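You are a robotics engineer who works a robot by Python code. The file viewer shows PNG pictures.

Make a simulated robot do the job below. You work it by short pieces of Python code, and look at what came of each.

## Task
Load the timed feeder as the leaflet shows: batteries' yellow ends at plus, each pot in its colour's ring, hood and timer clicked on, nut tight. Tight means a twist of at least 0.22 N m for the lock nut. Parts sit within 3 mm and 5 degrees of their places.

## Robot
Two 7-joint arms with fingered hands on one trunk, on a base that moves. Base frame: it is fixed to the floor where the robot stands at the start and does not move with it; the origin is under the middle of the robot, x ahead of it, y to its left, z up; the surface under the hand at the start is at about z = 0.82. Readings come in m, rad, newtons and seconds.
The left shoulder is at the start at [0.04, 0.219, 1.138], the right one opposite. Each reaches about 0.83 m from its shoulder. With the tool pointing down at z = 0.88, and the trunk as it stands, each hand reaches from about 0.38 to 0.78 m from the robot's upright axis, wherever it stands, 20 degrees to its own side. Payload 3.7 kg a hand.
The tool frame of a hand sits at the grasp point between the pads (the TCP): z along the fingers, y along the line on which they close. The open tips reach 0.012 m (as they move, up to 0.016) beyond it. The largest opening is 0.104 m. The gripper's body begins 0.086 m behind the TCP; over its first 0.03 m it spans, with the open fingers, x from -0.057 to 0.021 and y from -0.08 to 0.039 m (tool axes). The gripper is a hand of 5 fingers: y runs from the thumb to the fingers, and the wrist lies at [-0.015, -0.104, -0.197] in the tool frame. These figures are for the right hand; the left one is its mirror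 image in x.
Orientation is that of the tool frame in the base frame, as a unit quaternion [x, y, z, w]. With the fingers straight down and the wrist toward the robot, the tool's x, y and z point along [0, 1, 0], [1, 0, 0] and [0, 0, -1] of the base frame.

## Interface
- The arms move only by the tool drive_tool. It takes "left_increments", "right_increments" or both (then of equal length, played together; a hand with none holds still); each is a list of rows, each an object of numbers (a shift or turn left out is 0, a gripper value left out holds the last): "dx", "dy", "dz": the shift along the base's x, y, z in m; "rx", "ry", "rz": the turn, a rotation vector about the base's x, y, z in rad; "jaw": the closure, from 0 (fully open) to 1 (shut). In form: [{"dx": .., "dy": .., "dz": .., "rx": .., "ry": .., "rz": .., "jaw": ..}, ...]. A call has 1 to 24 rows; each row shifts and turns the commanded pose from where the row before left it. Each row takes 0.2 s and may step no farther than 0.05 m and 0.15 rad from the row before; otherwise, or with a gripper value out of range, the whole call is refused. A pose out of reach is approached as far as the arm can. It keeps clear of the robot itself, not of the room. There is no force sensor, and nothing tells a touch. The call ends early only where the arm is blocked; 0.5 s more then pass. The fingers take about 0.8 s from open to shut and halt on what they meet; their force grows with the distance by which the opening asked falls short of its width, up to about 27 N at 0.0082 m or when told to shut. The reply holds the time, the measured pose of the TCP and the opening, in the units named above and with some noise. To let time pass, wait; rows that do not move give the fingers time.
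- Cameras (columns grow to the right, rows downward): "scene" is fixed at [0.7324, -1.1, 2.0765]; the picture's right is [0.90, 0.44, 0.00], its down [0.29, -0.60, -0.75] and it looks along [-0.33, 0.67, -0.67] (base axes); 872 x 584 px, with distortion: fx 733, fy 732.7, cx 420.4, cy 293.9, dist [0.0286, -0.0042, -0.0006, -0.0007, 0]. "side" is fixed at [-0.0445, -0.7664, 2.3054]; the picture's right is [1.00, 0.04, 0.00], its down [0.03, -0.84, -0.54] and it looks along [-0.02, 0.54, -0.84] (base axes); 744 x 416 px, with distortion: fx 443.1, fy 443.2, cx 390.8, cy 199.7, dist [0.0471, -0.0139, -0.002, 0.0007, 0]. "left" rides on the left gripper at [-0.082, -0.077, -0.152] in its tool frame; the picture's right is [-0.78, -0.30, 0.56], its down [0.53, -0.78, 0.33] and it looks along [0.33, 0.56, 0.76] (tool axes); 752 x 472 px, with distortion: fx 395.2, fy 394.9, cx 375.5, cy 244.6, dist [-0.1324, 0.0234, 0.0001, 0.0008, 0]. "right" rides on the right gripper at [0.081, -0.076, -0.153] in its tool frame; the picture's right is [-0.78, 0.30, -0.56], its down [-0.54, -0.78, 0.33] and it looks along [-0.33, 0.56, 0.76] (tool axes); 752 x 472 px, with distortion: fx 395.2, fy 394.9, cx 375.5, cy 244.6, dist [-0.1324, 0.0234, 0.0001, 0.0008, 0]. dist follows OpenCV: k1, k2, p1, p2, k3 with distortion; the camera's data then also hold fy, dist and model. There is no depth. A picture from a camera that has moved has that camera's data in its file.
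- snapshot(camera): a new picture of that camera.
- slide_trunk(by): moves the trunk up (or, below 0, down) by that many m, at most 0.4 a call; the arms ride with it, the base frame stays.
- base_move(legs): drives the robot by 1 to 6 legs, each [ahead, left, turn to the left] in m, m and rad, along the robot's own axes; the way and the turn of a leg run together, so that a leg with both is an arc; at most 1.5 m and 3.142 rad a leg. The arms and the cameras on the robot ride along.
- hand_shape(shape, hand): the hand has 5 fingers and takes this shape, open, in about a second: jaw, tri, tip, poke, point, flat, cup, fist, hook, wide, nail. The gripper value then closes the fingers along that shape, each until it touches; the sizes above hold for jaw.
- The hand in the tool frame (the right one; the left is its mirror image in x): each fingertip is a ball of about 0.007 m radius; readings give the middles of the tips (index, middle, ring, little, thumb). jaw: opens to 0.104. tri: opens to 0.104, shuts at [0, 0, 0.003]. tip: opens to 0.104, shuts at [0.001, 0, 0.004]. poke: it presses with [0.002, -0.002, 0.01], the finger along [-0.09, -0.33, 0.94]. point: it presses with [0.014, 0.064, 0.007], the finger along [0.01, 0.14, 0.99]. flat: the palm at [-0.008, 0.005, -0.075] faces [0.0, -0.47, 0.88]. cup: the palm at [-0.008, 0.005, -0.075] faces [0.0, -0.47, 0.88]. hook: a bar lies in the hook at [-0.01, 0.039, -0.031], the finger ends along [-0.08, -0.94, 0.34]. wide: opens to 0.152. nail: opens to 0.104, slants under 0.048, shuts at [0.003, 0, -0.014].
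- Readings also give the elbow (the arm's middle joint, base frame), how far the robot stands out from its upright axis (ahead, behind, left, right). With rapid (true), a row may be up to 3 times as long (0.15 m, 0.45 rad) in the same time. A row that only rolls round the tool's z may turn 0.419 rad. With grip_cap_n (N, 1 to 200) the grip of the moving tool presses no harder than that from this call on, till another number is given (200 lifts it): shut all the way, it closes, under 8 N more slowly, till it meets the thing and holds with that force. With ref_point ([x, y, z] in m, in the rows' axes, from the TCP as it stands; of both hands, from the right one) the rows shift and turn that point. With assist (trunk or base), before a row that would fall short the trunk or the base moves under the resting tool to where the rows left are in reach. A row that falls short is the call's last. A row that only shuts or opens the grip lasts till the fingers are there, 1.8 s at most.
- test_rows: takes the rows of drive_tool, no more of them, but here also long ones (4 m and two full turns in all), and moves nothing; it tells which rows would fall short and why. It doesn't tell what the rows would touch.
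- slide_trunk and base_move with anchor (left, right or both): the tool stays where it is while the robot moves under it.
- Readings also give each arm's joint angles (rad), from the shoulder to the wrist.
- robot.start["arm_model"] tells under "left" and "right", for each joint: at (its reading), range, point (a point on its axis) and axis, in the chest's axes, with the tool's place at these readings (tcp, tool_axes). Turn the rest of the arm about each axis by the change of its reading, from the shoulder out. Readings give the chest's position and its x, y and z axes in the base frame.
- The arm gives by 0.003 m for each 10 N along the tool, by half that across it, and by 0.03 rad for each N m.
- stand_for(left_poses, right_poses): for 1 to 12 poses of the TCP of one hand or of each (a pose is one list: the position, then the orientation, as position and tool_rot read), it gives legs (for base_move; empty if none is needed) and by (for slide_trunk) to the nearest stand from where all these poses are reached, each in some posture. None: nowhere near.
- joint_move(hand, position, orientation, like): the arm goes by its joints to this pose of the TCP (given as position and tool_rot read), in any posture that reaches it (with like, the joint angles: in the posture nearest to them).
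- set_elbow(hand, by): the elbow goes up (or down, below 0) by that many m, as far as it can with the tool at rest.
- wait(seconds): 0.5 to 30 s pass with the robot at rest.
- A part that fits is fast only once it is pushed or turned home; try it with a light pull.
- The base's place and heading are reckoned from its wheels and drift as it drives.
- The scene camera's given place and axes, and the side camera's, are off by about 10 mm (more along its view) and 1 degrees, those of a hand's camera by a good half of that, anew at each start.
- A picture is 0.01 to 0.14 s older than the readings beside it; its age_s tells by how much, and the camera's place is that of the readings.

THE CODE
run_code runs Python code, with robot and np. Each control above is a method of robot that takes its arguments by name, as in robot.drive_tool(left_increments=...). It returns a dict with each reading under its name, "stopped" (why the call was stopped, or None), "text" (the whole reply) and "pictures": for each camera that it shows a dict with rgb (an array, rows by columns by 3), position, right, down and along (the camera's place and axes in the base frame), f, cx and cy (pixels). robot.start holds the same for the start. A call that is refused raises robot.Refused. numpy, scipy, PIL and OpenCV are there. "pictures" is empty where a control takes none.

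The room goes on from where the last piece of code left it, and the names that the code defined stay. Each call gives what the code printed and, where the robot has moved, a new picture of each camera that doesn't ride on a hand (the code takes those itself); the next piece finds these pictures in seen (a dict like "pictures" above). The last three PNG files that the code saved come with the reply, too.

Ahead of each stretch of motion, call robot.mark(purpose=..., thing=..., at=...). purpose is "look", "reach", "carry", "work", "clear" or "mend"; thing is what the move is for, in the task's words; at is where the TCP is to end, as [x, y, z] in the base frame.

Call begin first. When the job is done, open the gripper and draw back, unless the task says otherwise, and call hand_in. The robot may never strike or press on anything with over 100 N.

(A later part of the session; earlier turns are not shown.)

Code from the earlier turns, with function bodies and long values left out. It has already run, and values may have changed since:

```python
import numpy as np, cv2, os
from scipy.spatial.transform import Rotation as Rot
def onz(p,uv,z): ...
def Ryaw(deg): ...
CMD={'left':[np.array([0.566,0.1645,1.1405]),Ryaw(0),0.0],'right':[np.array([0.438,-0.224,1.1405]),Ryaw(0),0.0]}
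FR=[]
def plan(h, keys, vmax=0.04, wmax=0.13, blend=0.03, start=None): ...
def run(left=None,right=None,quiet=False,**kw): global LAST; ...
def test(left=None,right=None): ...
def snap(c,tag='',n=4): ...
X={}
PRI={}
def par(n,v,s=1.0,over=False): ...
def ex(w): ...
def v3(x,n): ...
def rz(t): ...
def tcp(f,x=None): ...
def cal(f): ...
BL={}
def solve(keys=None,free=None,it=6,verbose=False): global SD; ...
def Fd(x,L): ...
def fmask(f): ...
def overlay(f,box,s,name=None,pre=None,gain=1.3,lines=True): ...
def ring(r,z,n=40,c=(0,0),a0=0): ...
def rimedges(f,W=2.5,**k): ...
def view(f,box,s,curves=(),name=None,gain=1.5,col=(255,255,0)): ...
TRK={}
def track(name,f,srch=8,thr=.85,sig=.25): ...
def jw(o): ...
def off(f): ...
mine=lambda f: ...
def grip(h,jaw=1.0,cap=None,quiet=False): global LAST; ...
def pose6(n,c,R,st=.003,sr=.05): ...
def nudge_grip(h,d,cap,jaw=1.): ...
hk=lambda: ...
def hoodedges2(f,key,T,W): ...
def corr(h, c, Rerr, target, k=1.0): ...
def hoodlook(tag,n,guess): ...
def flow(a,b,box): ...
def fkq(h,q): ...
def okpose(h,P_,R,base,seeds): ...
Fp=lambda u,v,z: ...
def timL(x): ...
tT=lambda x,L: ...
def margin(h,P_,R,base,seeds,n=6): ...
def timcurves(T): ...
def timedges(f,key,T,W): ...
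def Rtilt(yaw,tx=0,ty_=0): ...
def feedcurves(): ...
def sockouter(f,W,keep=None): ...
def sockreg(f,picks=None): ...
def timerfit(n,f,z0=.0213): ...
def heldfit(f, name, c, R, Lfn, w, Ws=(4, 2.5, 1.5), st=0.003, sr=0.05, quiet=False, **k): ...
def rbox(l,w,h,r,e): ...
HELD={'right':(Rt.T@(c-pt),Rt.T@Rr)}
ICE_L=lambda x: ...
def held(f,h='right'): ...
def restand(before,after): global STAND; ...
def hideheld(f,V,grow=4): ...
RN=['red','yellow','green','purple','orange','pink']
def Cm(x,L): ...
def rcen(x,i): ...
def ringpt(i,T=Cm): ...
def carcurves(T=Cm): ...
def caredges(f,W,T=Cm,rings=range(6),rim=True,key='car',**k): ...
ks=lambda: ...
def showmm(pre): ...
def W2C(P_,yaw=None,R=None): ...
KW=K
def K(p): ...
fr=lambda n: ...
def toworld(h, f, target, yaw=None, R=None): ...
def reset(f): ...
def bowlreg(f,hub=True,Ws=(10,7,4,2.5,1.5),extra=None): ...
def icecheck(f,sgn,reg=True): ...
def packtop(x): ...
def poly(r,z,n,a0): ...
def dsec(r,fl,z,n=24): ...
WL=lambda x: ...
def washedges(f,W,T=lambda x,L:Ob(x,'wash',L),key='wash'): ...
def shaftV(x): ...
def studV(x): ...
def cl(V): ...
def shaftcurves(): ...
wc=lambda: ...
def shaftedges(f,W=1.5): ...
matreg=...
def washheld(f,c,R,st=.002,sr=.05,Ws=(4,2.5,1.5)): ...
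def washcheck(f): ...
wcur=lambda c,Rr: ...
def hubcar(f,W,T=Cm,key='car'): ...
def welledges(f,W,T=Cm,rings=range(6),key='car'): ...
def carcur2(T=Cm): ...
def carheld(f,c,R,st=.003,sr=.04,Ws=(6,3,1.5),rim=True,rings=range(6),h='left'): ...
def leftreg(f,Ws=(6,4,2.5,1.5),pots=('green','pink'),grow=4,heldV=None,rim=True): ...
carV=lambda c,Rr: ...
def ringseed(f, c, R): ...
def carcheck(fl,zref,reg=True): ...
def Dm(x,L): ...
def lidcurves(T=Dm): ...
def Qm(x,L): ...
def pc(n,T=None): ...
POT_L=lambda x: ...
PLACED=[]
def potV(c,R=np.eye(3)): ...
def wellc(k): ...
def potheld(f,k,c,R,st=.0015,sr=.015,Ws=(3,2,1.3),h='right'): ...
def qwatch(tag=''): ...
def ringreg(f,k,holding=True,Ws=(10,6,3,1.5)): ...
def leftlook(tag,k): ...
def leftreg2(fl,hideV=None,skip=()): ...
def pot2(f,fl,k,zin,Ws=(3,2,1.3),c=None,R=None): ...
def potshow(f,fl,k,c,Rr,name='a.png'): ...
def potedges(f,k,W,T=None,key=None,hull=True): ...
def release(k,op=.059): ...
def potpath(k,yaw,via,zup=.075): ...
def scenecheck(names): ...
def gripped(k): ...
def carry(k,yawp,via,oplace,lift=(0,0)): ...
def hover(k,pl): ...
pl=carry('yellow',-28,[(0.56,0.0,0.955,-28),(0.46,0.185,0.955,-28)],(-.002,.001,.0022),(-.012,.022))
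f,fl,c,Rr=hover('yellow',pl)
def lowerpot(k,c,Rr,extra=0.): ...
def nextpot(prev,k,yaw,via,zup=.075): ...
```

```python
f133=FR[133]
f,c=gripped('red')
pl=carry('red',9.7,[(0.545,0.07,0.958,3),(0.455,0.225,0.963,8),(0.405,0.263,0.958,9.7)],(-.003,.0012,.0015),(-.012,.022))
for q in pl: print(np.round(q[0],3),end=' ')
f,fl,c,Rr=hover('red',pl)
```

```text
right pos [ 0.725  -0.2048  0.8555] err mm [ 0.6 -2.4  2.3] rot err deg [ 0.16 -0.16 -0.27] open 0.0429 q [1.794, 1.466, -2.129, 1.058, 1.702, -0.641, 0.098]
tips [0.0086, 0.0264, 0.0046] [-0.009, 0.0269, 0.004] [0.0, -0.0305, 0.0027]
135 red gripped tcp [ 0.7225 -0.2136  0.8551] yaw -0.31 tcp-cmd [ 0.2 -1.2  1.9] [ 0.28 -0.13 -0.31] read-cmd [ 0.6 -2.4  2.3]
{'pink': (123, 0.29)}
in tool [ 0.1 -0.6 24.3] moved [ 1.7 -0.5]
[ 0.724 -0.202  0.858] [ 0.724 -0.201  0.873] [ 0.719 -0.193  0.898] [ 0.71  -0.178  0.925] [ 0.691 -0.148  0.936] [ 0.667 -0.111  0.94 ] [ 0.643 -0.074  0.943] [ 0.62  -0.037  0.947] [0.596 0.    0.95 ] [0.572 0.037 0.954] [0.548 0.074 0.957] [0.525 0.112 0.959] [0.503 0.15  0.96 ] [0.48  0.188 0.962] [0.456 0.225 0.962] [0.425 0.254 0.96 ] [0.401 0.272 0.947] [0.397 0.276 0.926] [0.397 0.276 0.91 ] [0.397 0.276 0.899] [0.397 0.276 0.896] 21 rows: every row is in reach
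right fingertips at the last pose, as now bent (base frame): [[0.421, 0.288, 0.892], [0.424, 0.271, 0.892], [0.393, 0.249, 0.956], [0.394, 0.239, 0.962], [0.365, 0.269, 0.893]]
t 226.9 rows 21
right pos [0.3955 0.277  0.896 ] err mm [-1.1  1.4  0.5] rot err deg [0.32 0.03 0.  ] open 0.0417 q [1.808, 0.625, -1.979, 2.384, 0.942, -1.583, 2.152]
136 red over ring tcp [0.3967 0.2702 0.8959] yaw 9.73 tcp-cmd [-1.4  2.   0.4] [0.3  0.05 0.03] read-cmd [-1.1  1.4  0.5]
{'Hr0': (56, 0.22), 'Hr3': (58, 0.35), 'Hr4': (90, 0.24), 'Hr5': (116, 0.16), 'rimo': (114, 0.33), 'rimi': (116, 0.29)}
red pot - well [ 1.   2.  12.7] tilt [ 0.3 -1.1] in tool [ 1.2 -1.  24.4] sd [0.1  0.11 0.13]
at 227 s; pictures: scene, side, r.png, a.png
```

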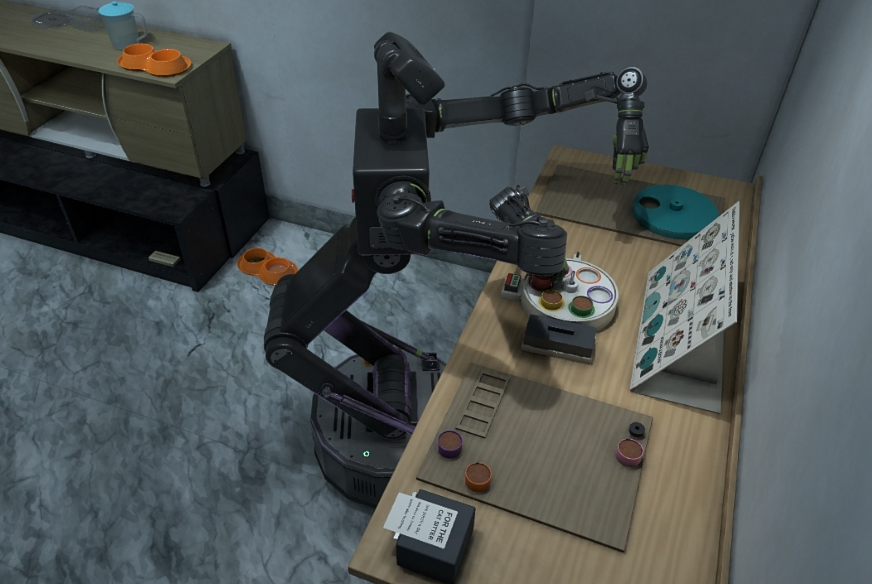

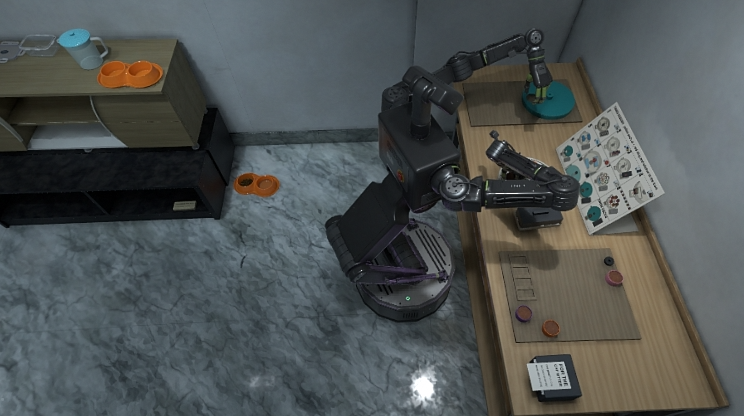

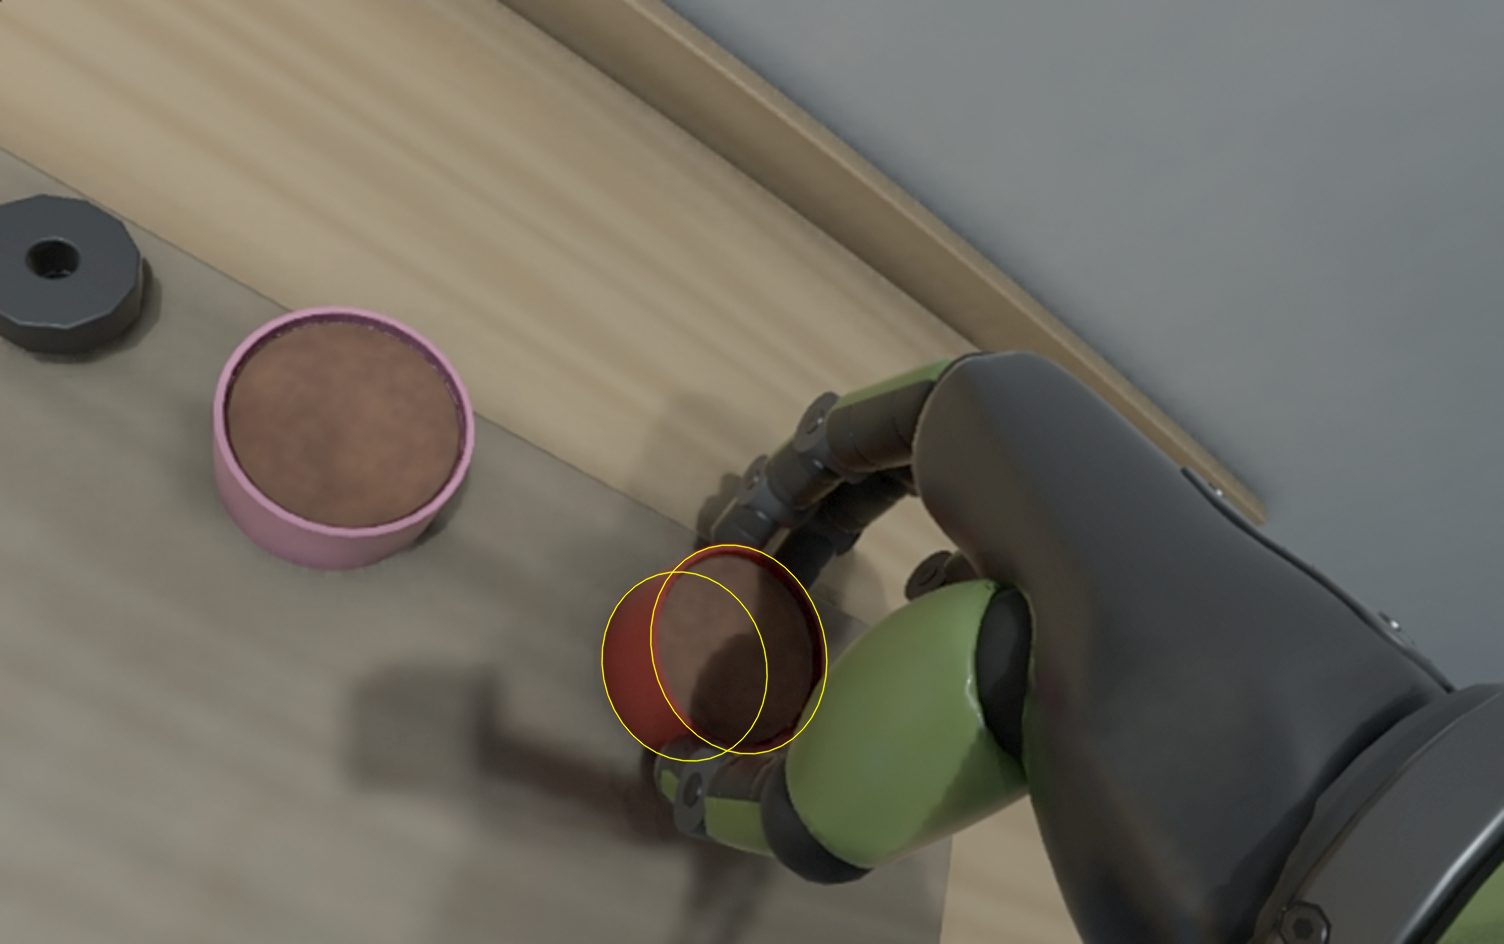

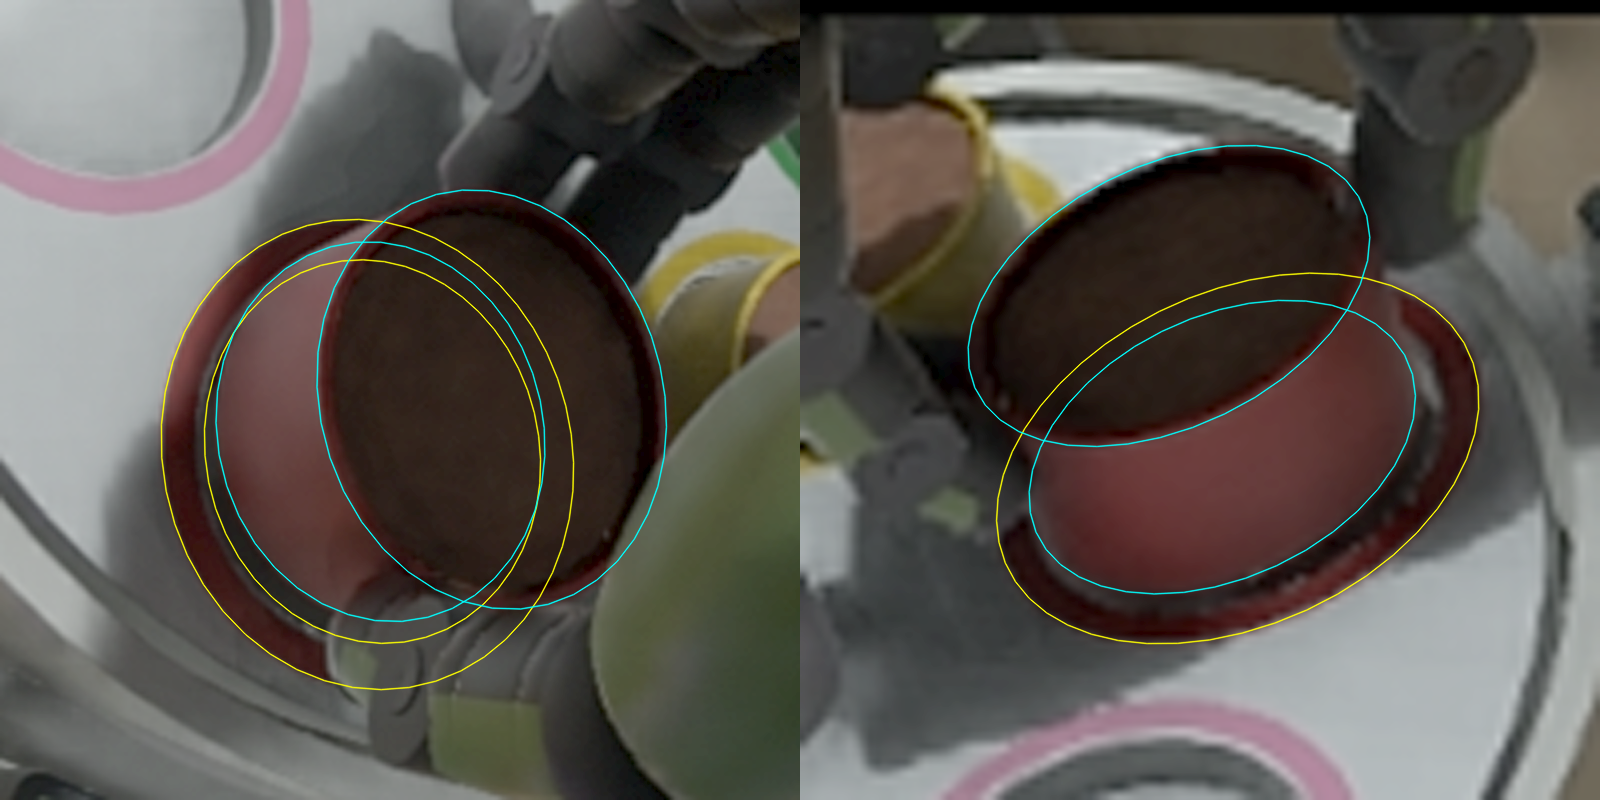

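```python
d,o=lowerpot('red',c,Rr,.0002)
```

```text
t 228.2 rows 5
right pos [0.395  0.2734 0.884 ] err mm [-0.6 -0.2  1.4] rot err deg [0.32 0.03 0.  ] open 0.0421 q [1.775, 0.623, -2.002, 2.386, 0.895, -1.583, 2.171]
138 red in well tcp [0.3962 0.2675 0.8824] yaw 9.28 tcp-cmd [-1.   1.4 -0.2] [ 0.1   0.34 -0.42] read-cmd [-0.7 -0.2  1.4]
{'Hr0': (55, 0.16), 'Hr3': (57, 0.26), 'Hr4': (93, 0.19), 'Hr5': (122, 0.16), 'rimo': (66, 0.53), 'rimi': (57, 0.32)}
pot - well by the hand [ 0.4 -0.7 -0.8]
at 228 s; pictures: scene, side, a.png
```

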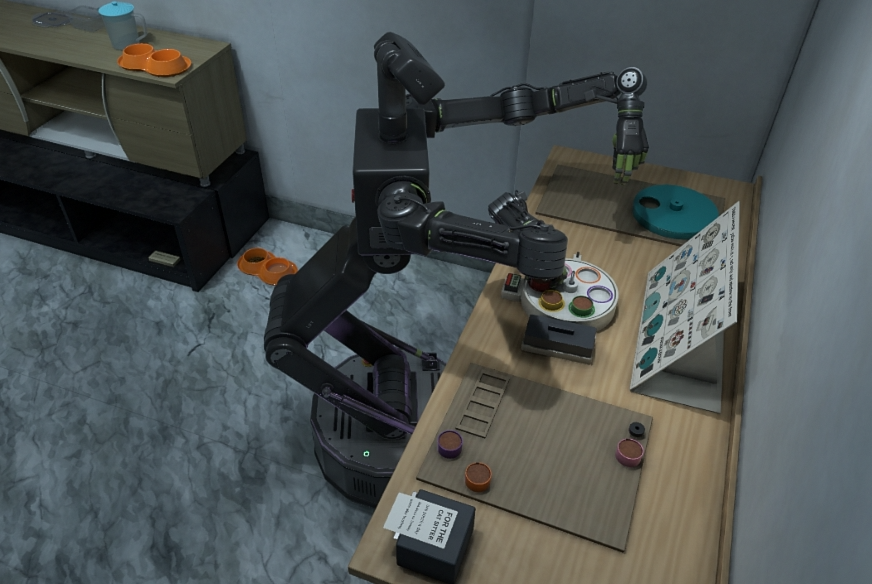

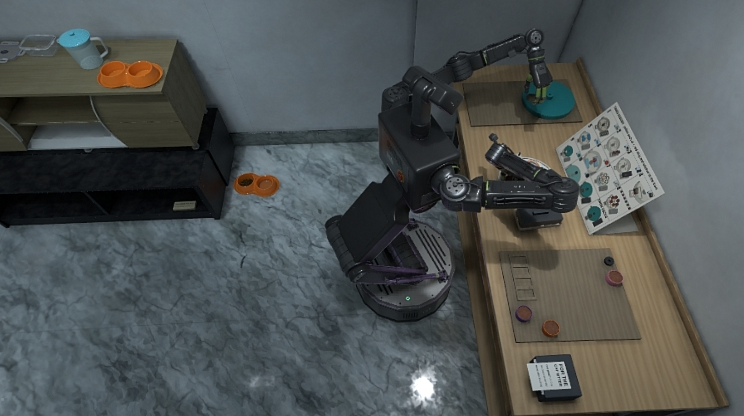

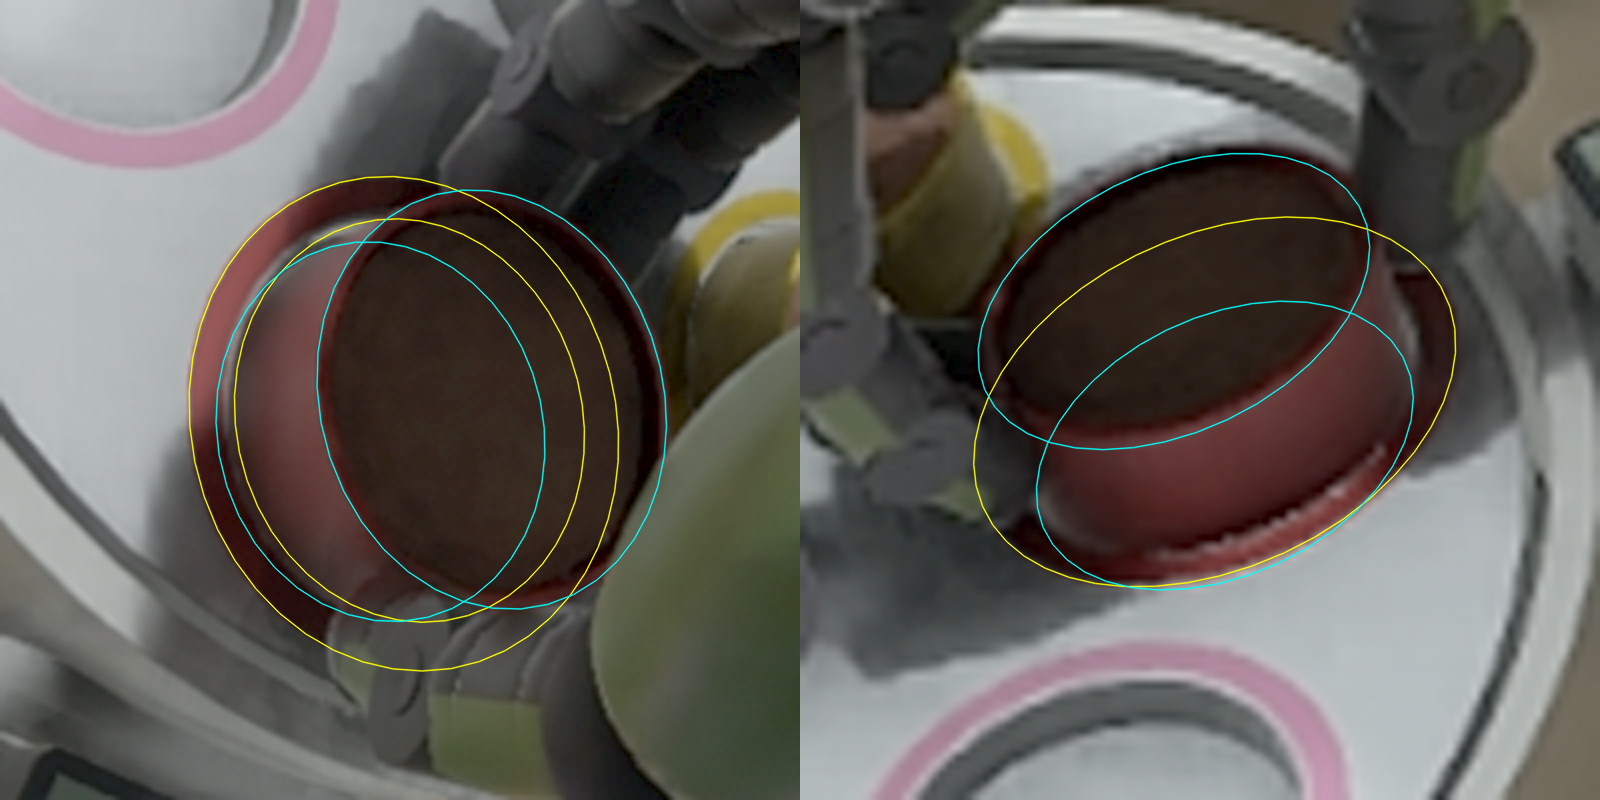

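```python
for q in [(783,1040),(838,982),(948,1012),(912,1160)]: print(np.round(np.ravel(onz(cal(FR[6]),np.array(q)/2,0.90)),3),end=' ')
nextpot('red','orange',39.7,[(0.465,0.215,0.958,12),(0.525,0.03,0.955,24),(0.48,-0.265,0.945,38)])
```

```text
[ 0.384 -0.491  0.9  ] [ 0.401 -0.417  0.9  ] [ 0.503 -0.399  0.9  ] [ 0.532 -0.539  0.9  ] 22 rows: every row is in reach
right fingertips at the last pose, as now bent (base frame): [[0.49, -0.27, 0.85], [0.501, -0.284, 0.85], [0.488, -0.316, 0.92], [0.495, -0.326, 0.924], [0.452, -0.314, 0.851]]
t 234.4 rows 22
right pos [ 0.4762 -0.2969  0.8538] err mm [ 0.2 -3.2  0.6] rot err deg [ 0.46 -0.09 -0.04] open 0.066 q [2.182, 2.246, -1.866, 1.386, 1.731, -1.354, -1.049]
140 orange down tcp [ 0.4737 -0.3049  0.8537] yaw 39.70 tcp-cmd [ 0.5 -3.2  0.5] [ 0.4  -0.05  0.  ] read-cmd [ 0.2 -3.2  0.6]
{'purple': (131, 0.39), 'orange': (73, 0.43), 'pink': (54, 0.34)}
pot in tool [ 2.2 -0.5 23. ]
carousel - place [-0.2 -0.7  0. ] turn -0.18
at 234 s; pictures: scene, side, r.png, l.png
```

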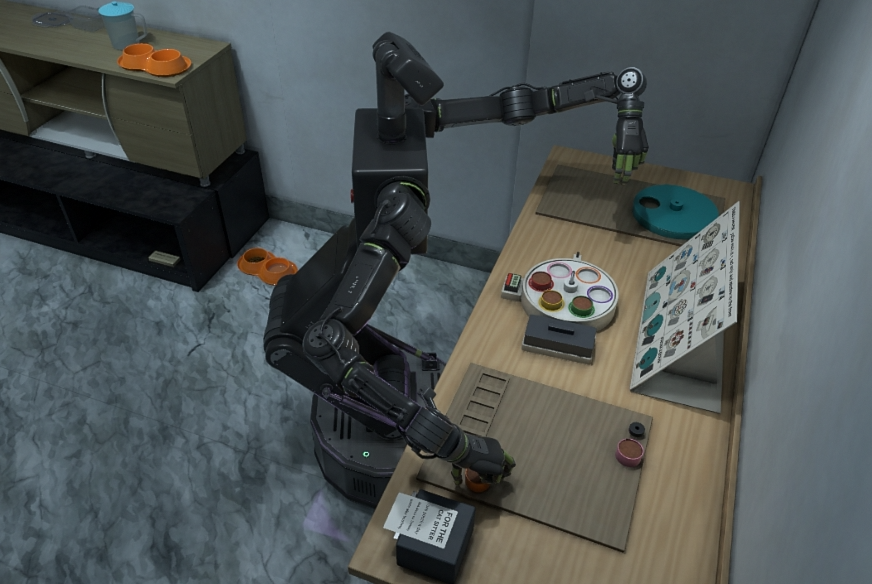

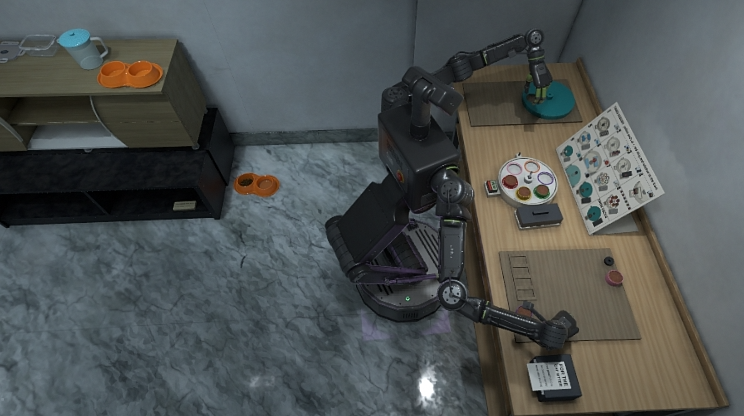

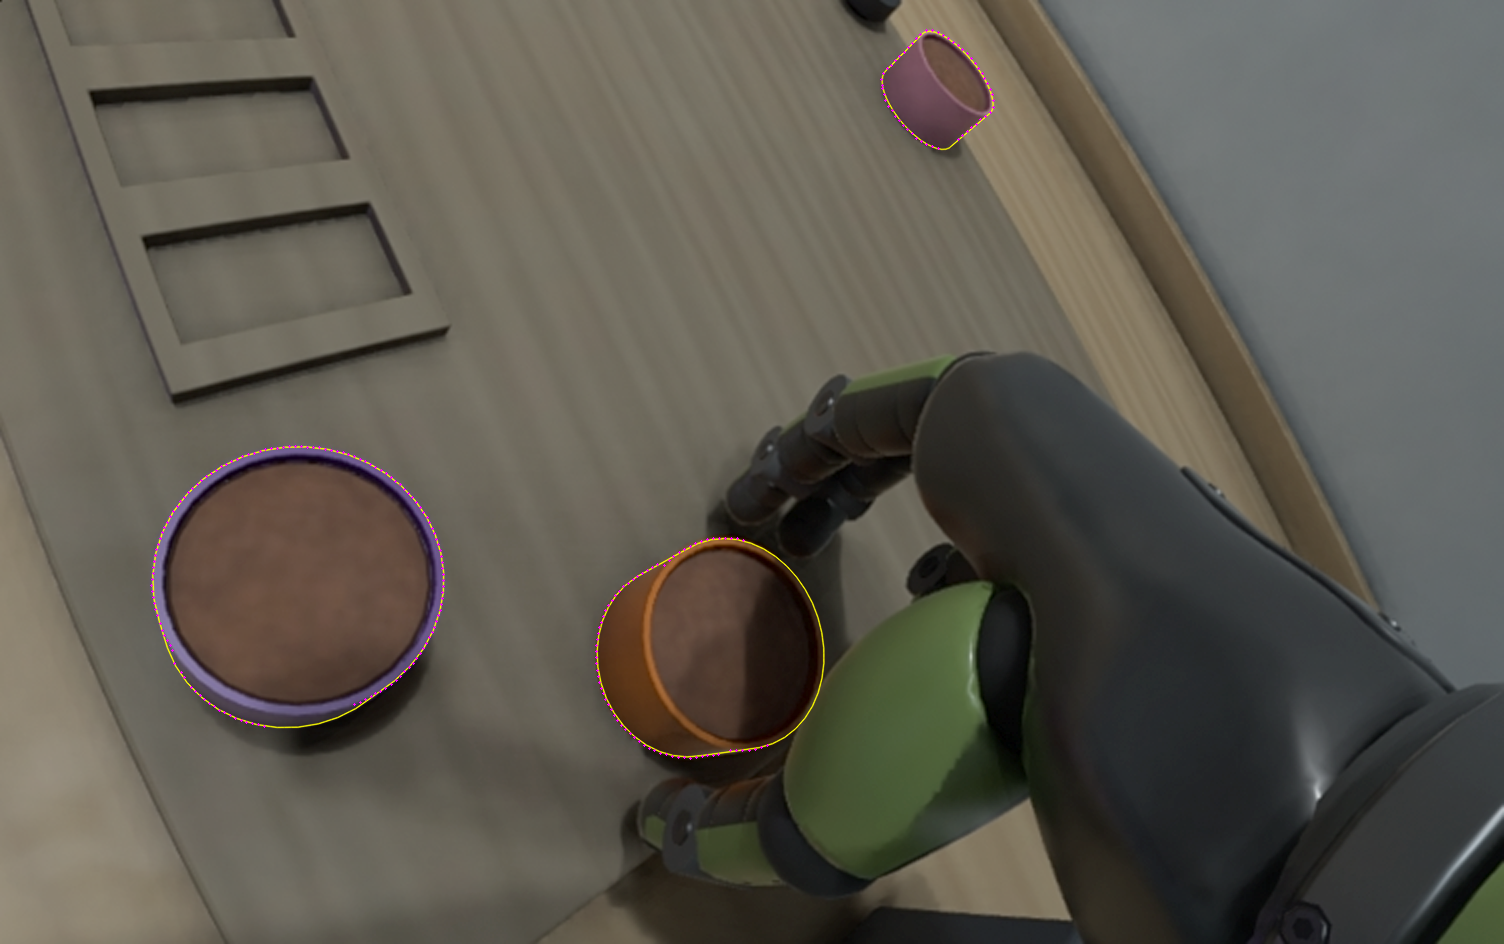

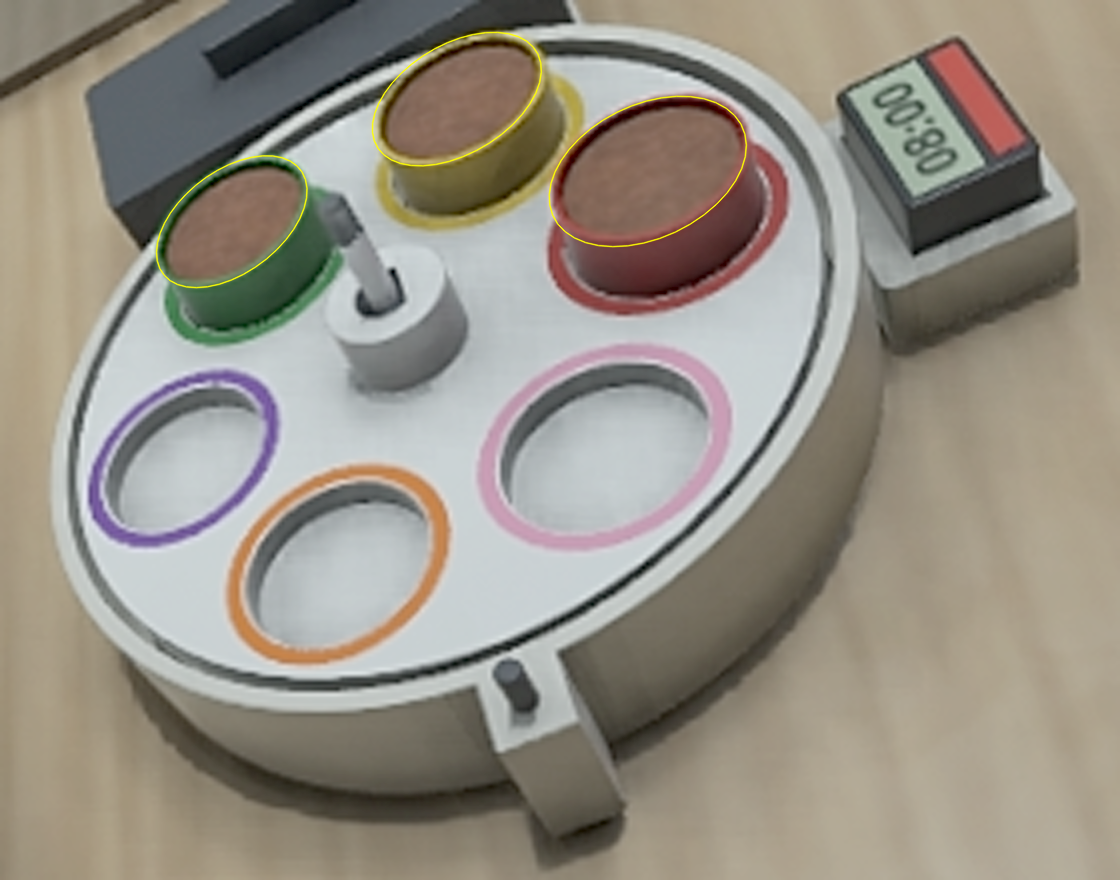

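```python
par('Q_a',0,.012);par('Q_b',0,.012)
def Qm(x,L): return np.atleast_2d(L)@(ex(np.array([x['Q_a'],x['Q_b'],0]))@rz(x['Q_th'])).T+[x['Q_x'],x['Q_y'],x['Q_z']]
QP=('Q_x','Q_y','Q_th','Q_a','Q_b')
def qshow(): print('carousel - place',np.round((Qm(X,[0,0,0])[0]-Fp(0,0,X['Q_z']))@rz(X['F_th'])*1e3,1),'turn',round((np.degrees(X['Q_th']-X['F_th'])+360)%360-180,2),'tilt',np.round(np.degrees([X['Q_a'],X['Q_b']]),2))
def ringreg(f,k,holding=True,Ws=(10,6,3,1.5,1.2)):
    f.pop('mask',None);m0=fmask(f).copy();ks=lambda:[q for q in mine(f) if not str(q[1]).startswith('Hp')]
    for n,s in zip(QP,(.0006,.0006,.006,.012,.012)): PRI[n]=(X[n],s)
    if sum(track(q,f,10,.8) for q in TRK): solve(ks(),lambda n:n.startswith(f"f{f['id']}_"),4)
    for W in Ws:
        f['mask']=m0.copy()
        if holding: c,Rr=held(f);hideheld(f,potV(c,Rr),3)
        for q in PLACED: hideheld(f,potV(wellc(q)),3+int(W>3)*3)
        hideheld(f,Fd(X,np.vstack([ring(.017,X['Q_z']),ring(.017,.889),ring(.005,.924)])),3)
        caredges(f,W,Qm,rim=False,key='Hr');rimedges(f,min(W,4)) if W<10 else None
        solve(ks(),lambda n:n.startswith(f"f{f['id']}_") or (W<6 and n in QP),4)
    f['mask']=m0;o=off(f);print({q[1]:(len(BL[q][0](X)),round(float(np.sqrt(np.mean(BL[q][0](X)**2))),2)) for q in ks() if q[0]=='ed'});qshow();return o
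def qwatch(tag=''):
    f=snap('left','watch '+tag,6);fr=lambda n:n.startswith(f"f{f['id']}_")
    for k in PLACED: hideheld(f,potV(wellc(k)),3)
    if sum(track(k,f,10,.8) for k in TRK): solve(mine(f),fr,4)
    for W in (3,1.5): rimedges(f,W);sockouter(f,W);solve(mine(f),fr,4)
    for n,s in zip(QP,(.001,.001,.03,.012,.012)): PRI[n]=(X[n],s)
    for W in (3,1.5):
        caredges(f,W,Qm,rim=False,key='Hq');solve([k for k in mine(f) if k[1].startswith('Hq')],lambda n:n in QP,4)
    qshow();return f
qwatch()
def gripped(k,fd=None):
    d=np.zeros(3)
    if fd is not None:
        pt,Rt=tcp(fd);d=np.array([X[k+'_x'],X[k+'_y'],X['M_z']])-(pt+Rt@[-.0003,-.0018,.0238])
    if np.linalg.norm(d)>.0022: nudge_grip('right',d,12)
    else: grip('right',1.0,12)
    f=snap('right',k+' gripped');others=[q for q in RN if q not in PLACED and q!=k]+(['nut'] if k=='pink' else [])
    matreg(f,others,(6,3,2)) if others else None
    pt,Rt=tcp(f);HELD['right']=(np.array([-.001,-.0015,pt[2]-X['M_z']]),np.eye(3))
    n=f"Hp{f['id']}";c=pt+Rt@HELD['right'][0];T=pose6(n,c,np.eye(3),.002,.004);PRI[n+'_p2']=(X['M_z'],.0003)
    for W in (4,2,1.3): potedges(f,k,W,T,n);solve([q for q in BL if str(q[1]).startswith(n)],lambda m:m.startswith(n+'_'),4)
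    c=v3(X,n+'_p');HELD['right']=(Rt.T@(c-pt),Rt.T);print('in tool',np.round(HELD['right'][0]*1e3,1),'moved',np.round((c[:2]-[X[k+'_x'],X[k+'_y']])*1e3,1))
    return f,c
f,c=gripped('orange',FR[140])
pl=carry('orange',39.7,[(0.53,0.0,0.958,39.7),(0.525,0.22,0.963,39.7),(0.497,0.335,0.958,39.7)],(-.001,.001,.0012),(.004,.025))
for q in pl: print(np.round(q[0],3),end=' ')
f,fl,c,Rr=hover('orange',pl)
```

```text
carousel - place [-0.2  0.1  0. ] turn 0.02 tilt [ 1.1  -0.64]
t 237.5 rows 3
right pos [ 0.4757 -0.2914  0.8549] err mm [ 0.3 -0.5  0.9] rot err deg [ 0.52 -0.24 -0.09] open 0.0415 q [2.176, 2.257, -1.862, 1.414, 1.728, -1.349, -1.031]
tips [[0.0088, 0.0272, 0.0038], [-0.0095, 0.0262, 0.0042], [-0.0003, -0.0304, 0.0036]]
143 orange gripped tcp [ 0.4719 -0.3003  0.8545] yaw 39.61 tcp-cmd [-0.7 -1.4  0.6] [ 0.47 -0.06 -0.09] read-cmd [ 0.3 -0.5  0.9]
{'purple': (124, 0.37), 'pink': (54, 0.35)}
in tool [-1.3 -0.9 23.8] moved [0.2 1.7]
[ 0.475 -0.291  0.859] [ 0.476 -0.289  0.874] [ 0.477 -0.28   0.901] [ 0.481 -0.26   0.928] [ 0.488 -0.222  0.938] [ 0.496 -0.178  0.942] [ 0.504 -0.133  0.946] [ 0.512 -0.088  0.95 ] [ 0.521 -0.044  0.953] [0.528 0.001 0.957] [0.529 0.047 0.959] [0.528 0.092 0.96 ] [0.527 0.138 0.961] [0.525 0.183 0.962] [0.522 0.229 0.962] [0.513 0.273 0.961] [0.501 0.317 0.959] [0.492 0.349 0.949] [0.489 0.358 0.928] [0.489 0.358 0.911] [0.489 0.358 0.901] [0.489 0.358 0.897] 22 rows: every row is in reach
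right fingertips at the last pose, as now bent (base frame): [[0.503, 0.382, 0.894], [0.515, 0.368, 0.894], [0.5, 0.334, 0.961], [0.506, 0.325, 0.966], [0.465, 0.337, 0.894]]
t 243.1 rows 22
right pos [0.4883 0.3568 0.8977] err mm [-0.6 -0.8  0.9] rot err deg [ 0.36 -0.04 -0.04] open 0.04 q [1.778, 0.668, -1.96, 1.967, 0.956, -1.026, 1.351]
144 orange over ring tcp [0.4892 0.3501 0.897 ] yaw 39.62 tcp-cmd [-1.9  0.6  0.2] [ 0.39 -0.02 -0.08] read-cmd [-0.6 -0.8  0.9]
{'Hr4': (53, 0.1), 'Hr5': (108, 0.12), 'rimo': (60, 0.31), 'rimi': (66, 0.25)}
carousel - place [-0.4  0.3  0. ] turn 0.04 tilt [ 1.03 -0.68]
orange pot - well [-0.7  0.  12.9] tilt [ 0.29 -0.65] in tool [-1.  -0.7 23.7] sd [0.12 0.08 0.13]
at 243 s; pictures: scene, side, a.png
```

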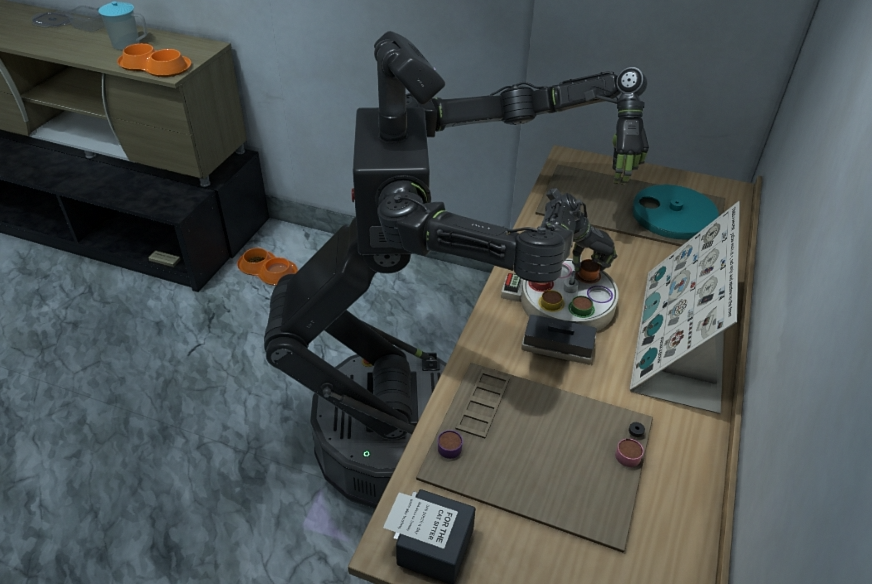

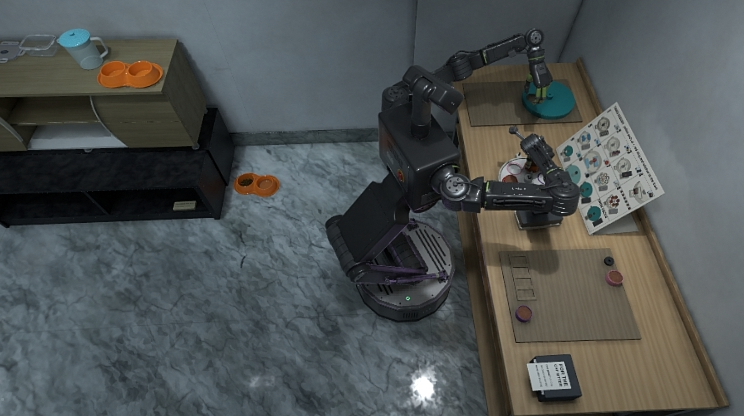

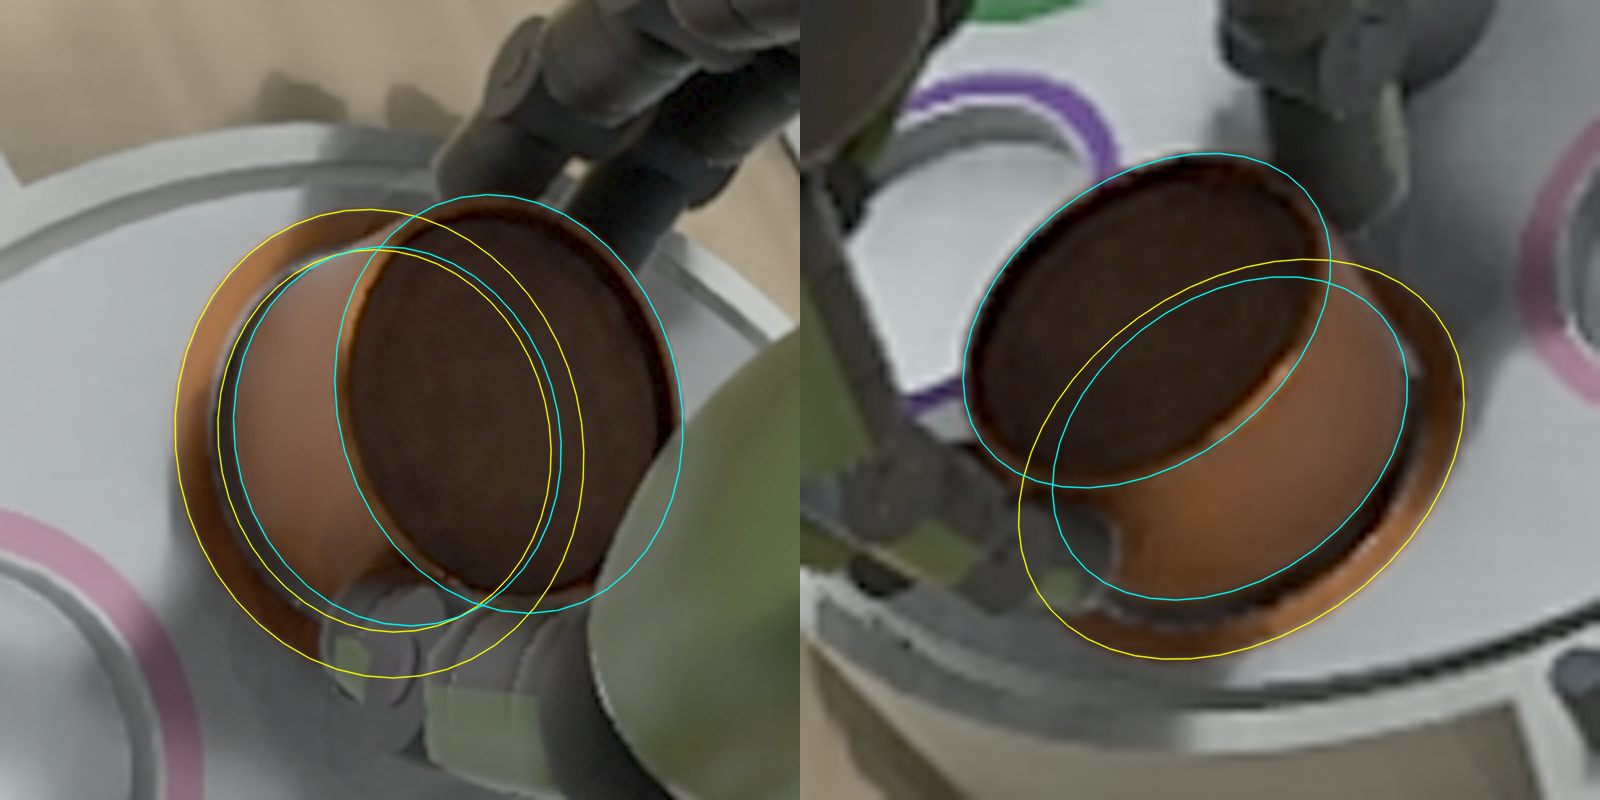

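```python
d,o=lowerpot('orange',c,Rr,.0012)
```

```text
t 244.6 rows 5
right pos [0.4905 0.3567 0.8834] err mm [ 0.9 -0.9  0.7] rot err deg [ 0.36 -0.04 -0.04] open 0.0406 q [1.756, 0.658, -1.984, 1.957, 0.915, -1.004, 1.377]
146 orange in well tcp [0.49   0.3503 0.8838] yaw 39.62 tcp-cmd [-1.8  0.9  1.1] [ 0.38 -0.07 -0.08] read-cmd [ 0.9 -0.9  0.7]
{'Hr4': (51, 0.12), 'Hr5': (95, 0.12), 'rimo': (60, 0.28), 'rimi': (67, 0.24)}
carousel - place [-0.4  0.5  0. ] turn 0.06 tilt [ 0.35 -0.16]
pot - well by the hand [ 0.1  0.3 -0.3]
at 245 s; pictures: scene, side, a.png
```

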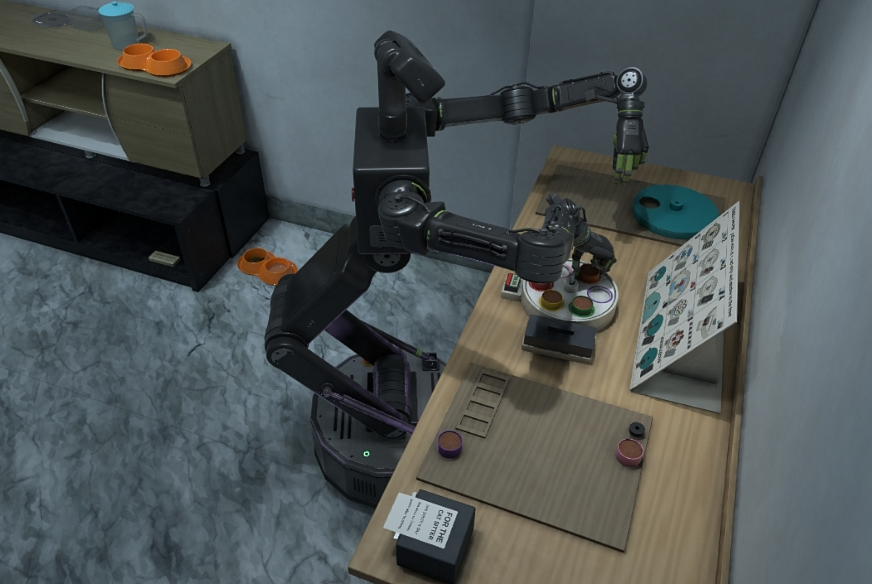

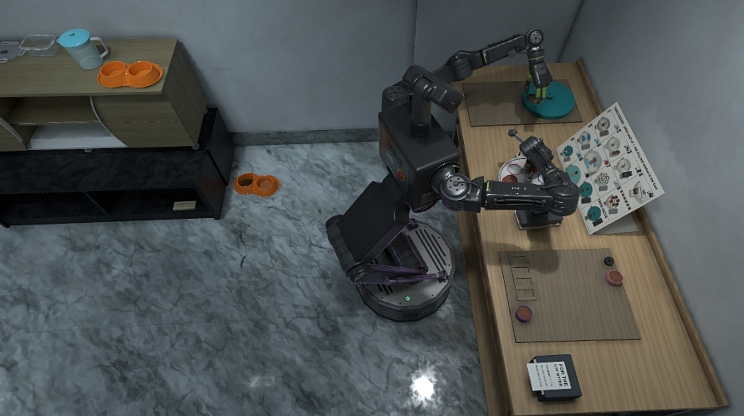

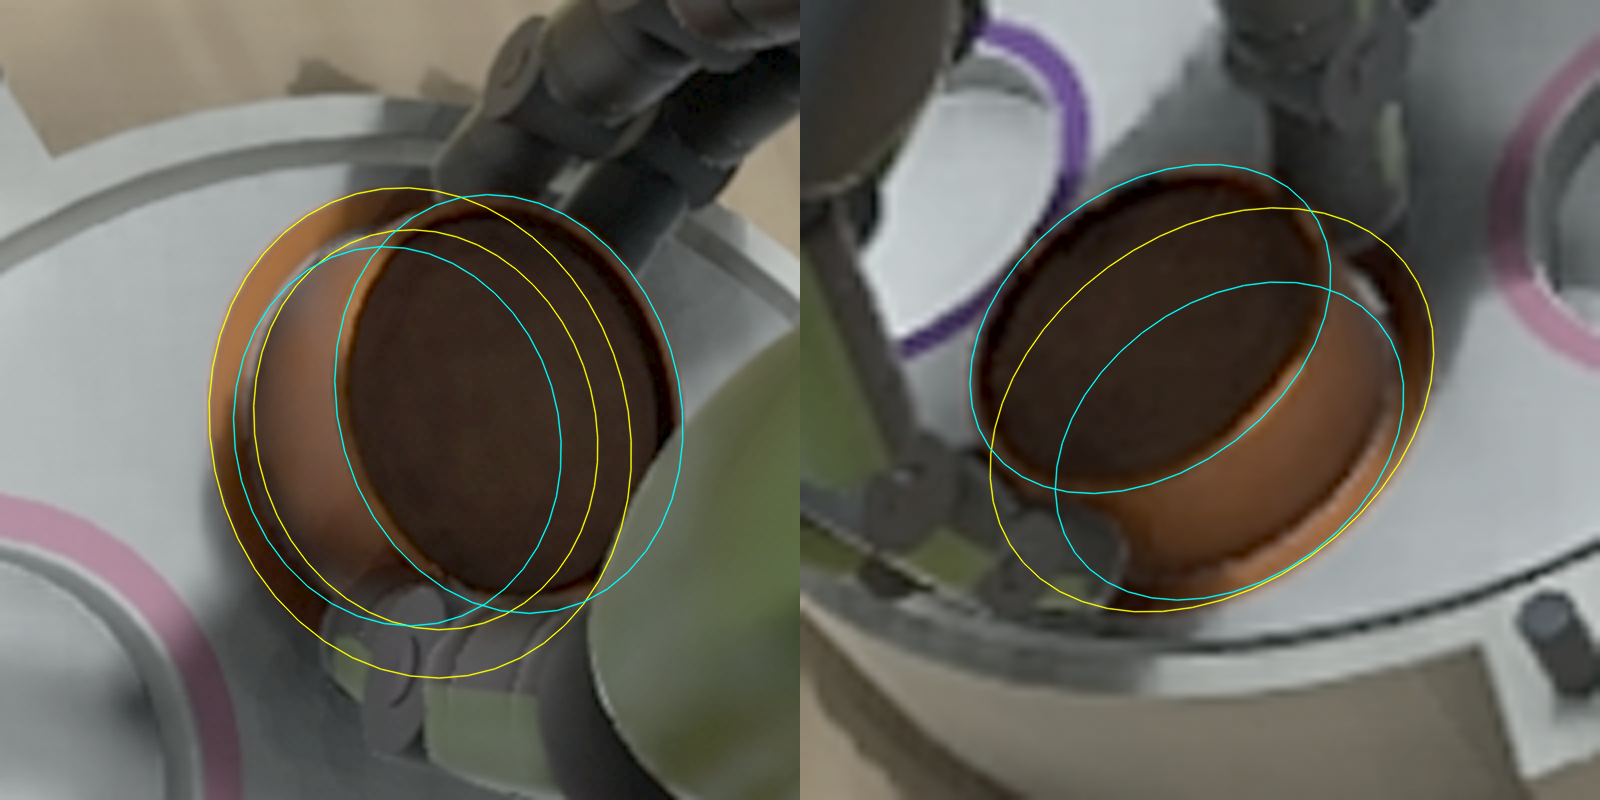

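```python
nextpot('orange','purple',35,[(0.51,0.25,0.958,39),(0.505,0.0,0.955,37),(0.41,-0.228,0.945,35)])
```

```text
22 rows: every row is in reach
right fingertips at the last pose, as now bent (base frame): [[0.41, -0.226, 0.85], [0.42, -0.241, 0.85], [0.404, -0.272, 0.92], [0.41, -0.282, 0.924], [0.368, -0.267, 0.851]]
t 251.1 rows 22
right pos [ 0.3933 -0.2498  0.8545] err mm [-0.3 -0.9  1.3] rot err deg [ 0.46 -0.11 -0.21] open 0.0659 q [2.114, 2.562, -1.773, 1.826, 1.644, -1.344, -0.848]
148 purple down tcp [ 0.391  -0.2567  0.8536] yaw 34.88 tcp-cmd [-0.1 -0.4  0.4] [ 0.41 -0.01 -0.12] read-cmd [-0.3 -0.9  1.3]
{'purple': (50, 0.33), 'pink': (48, 0.38)}
pot in tool [-0.4 -1.8 22.9]
carousel - place [-0.1  0.7  0. ] turn 0.05 tilt [ 0.27 -0.27]
at 251 s; pictures: scene, side, r.png, l.png
```

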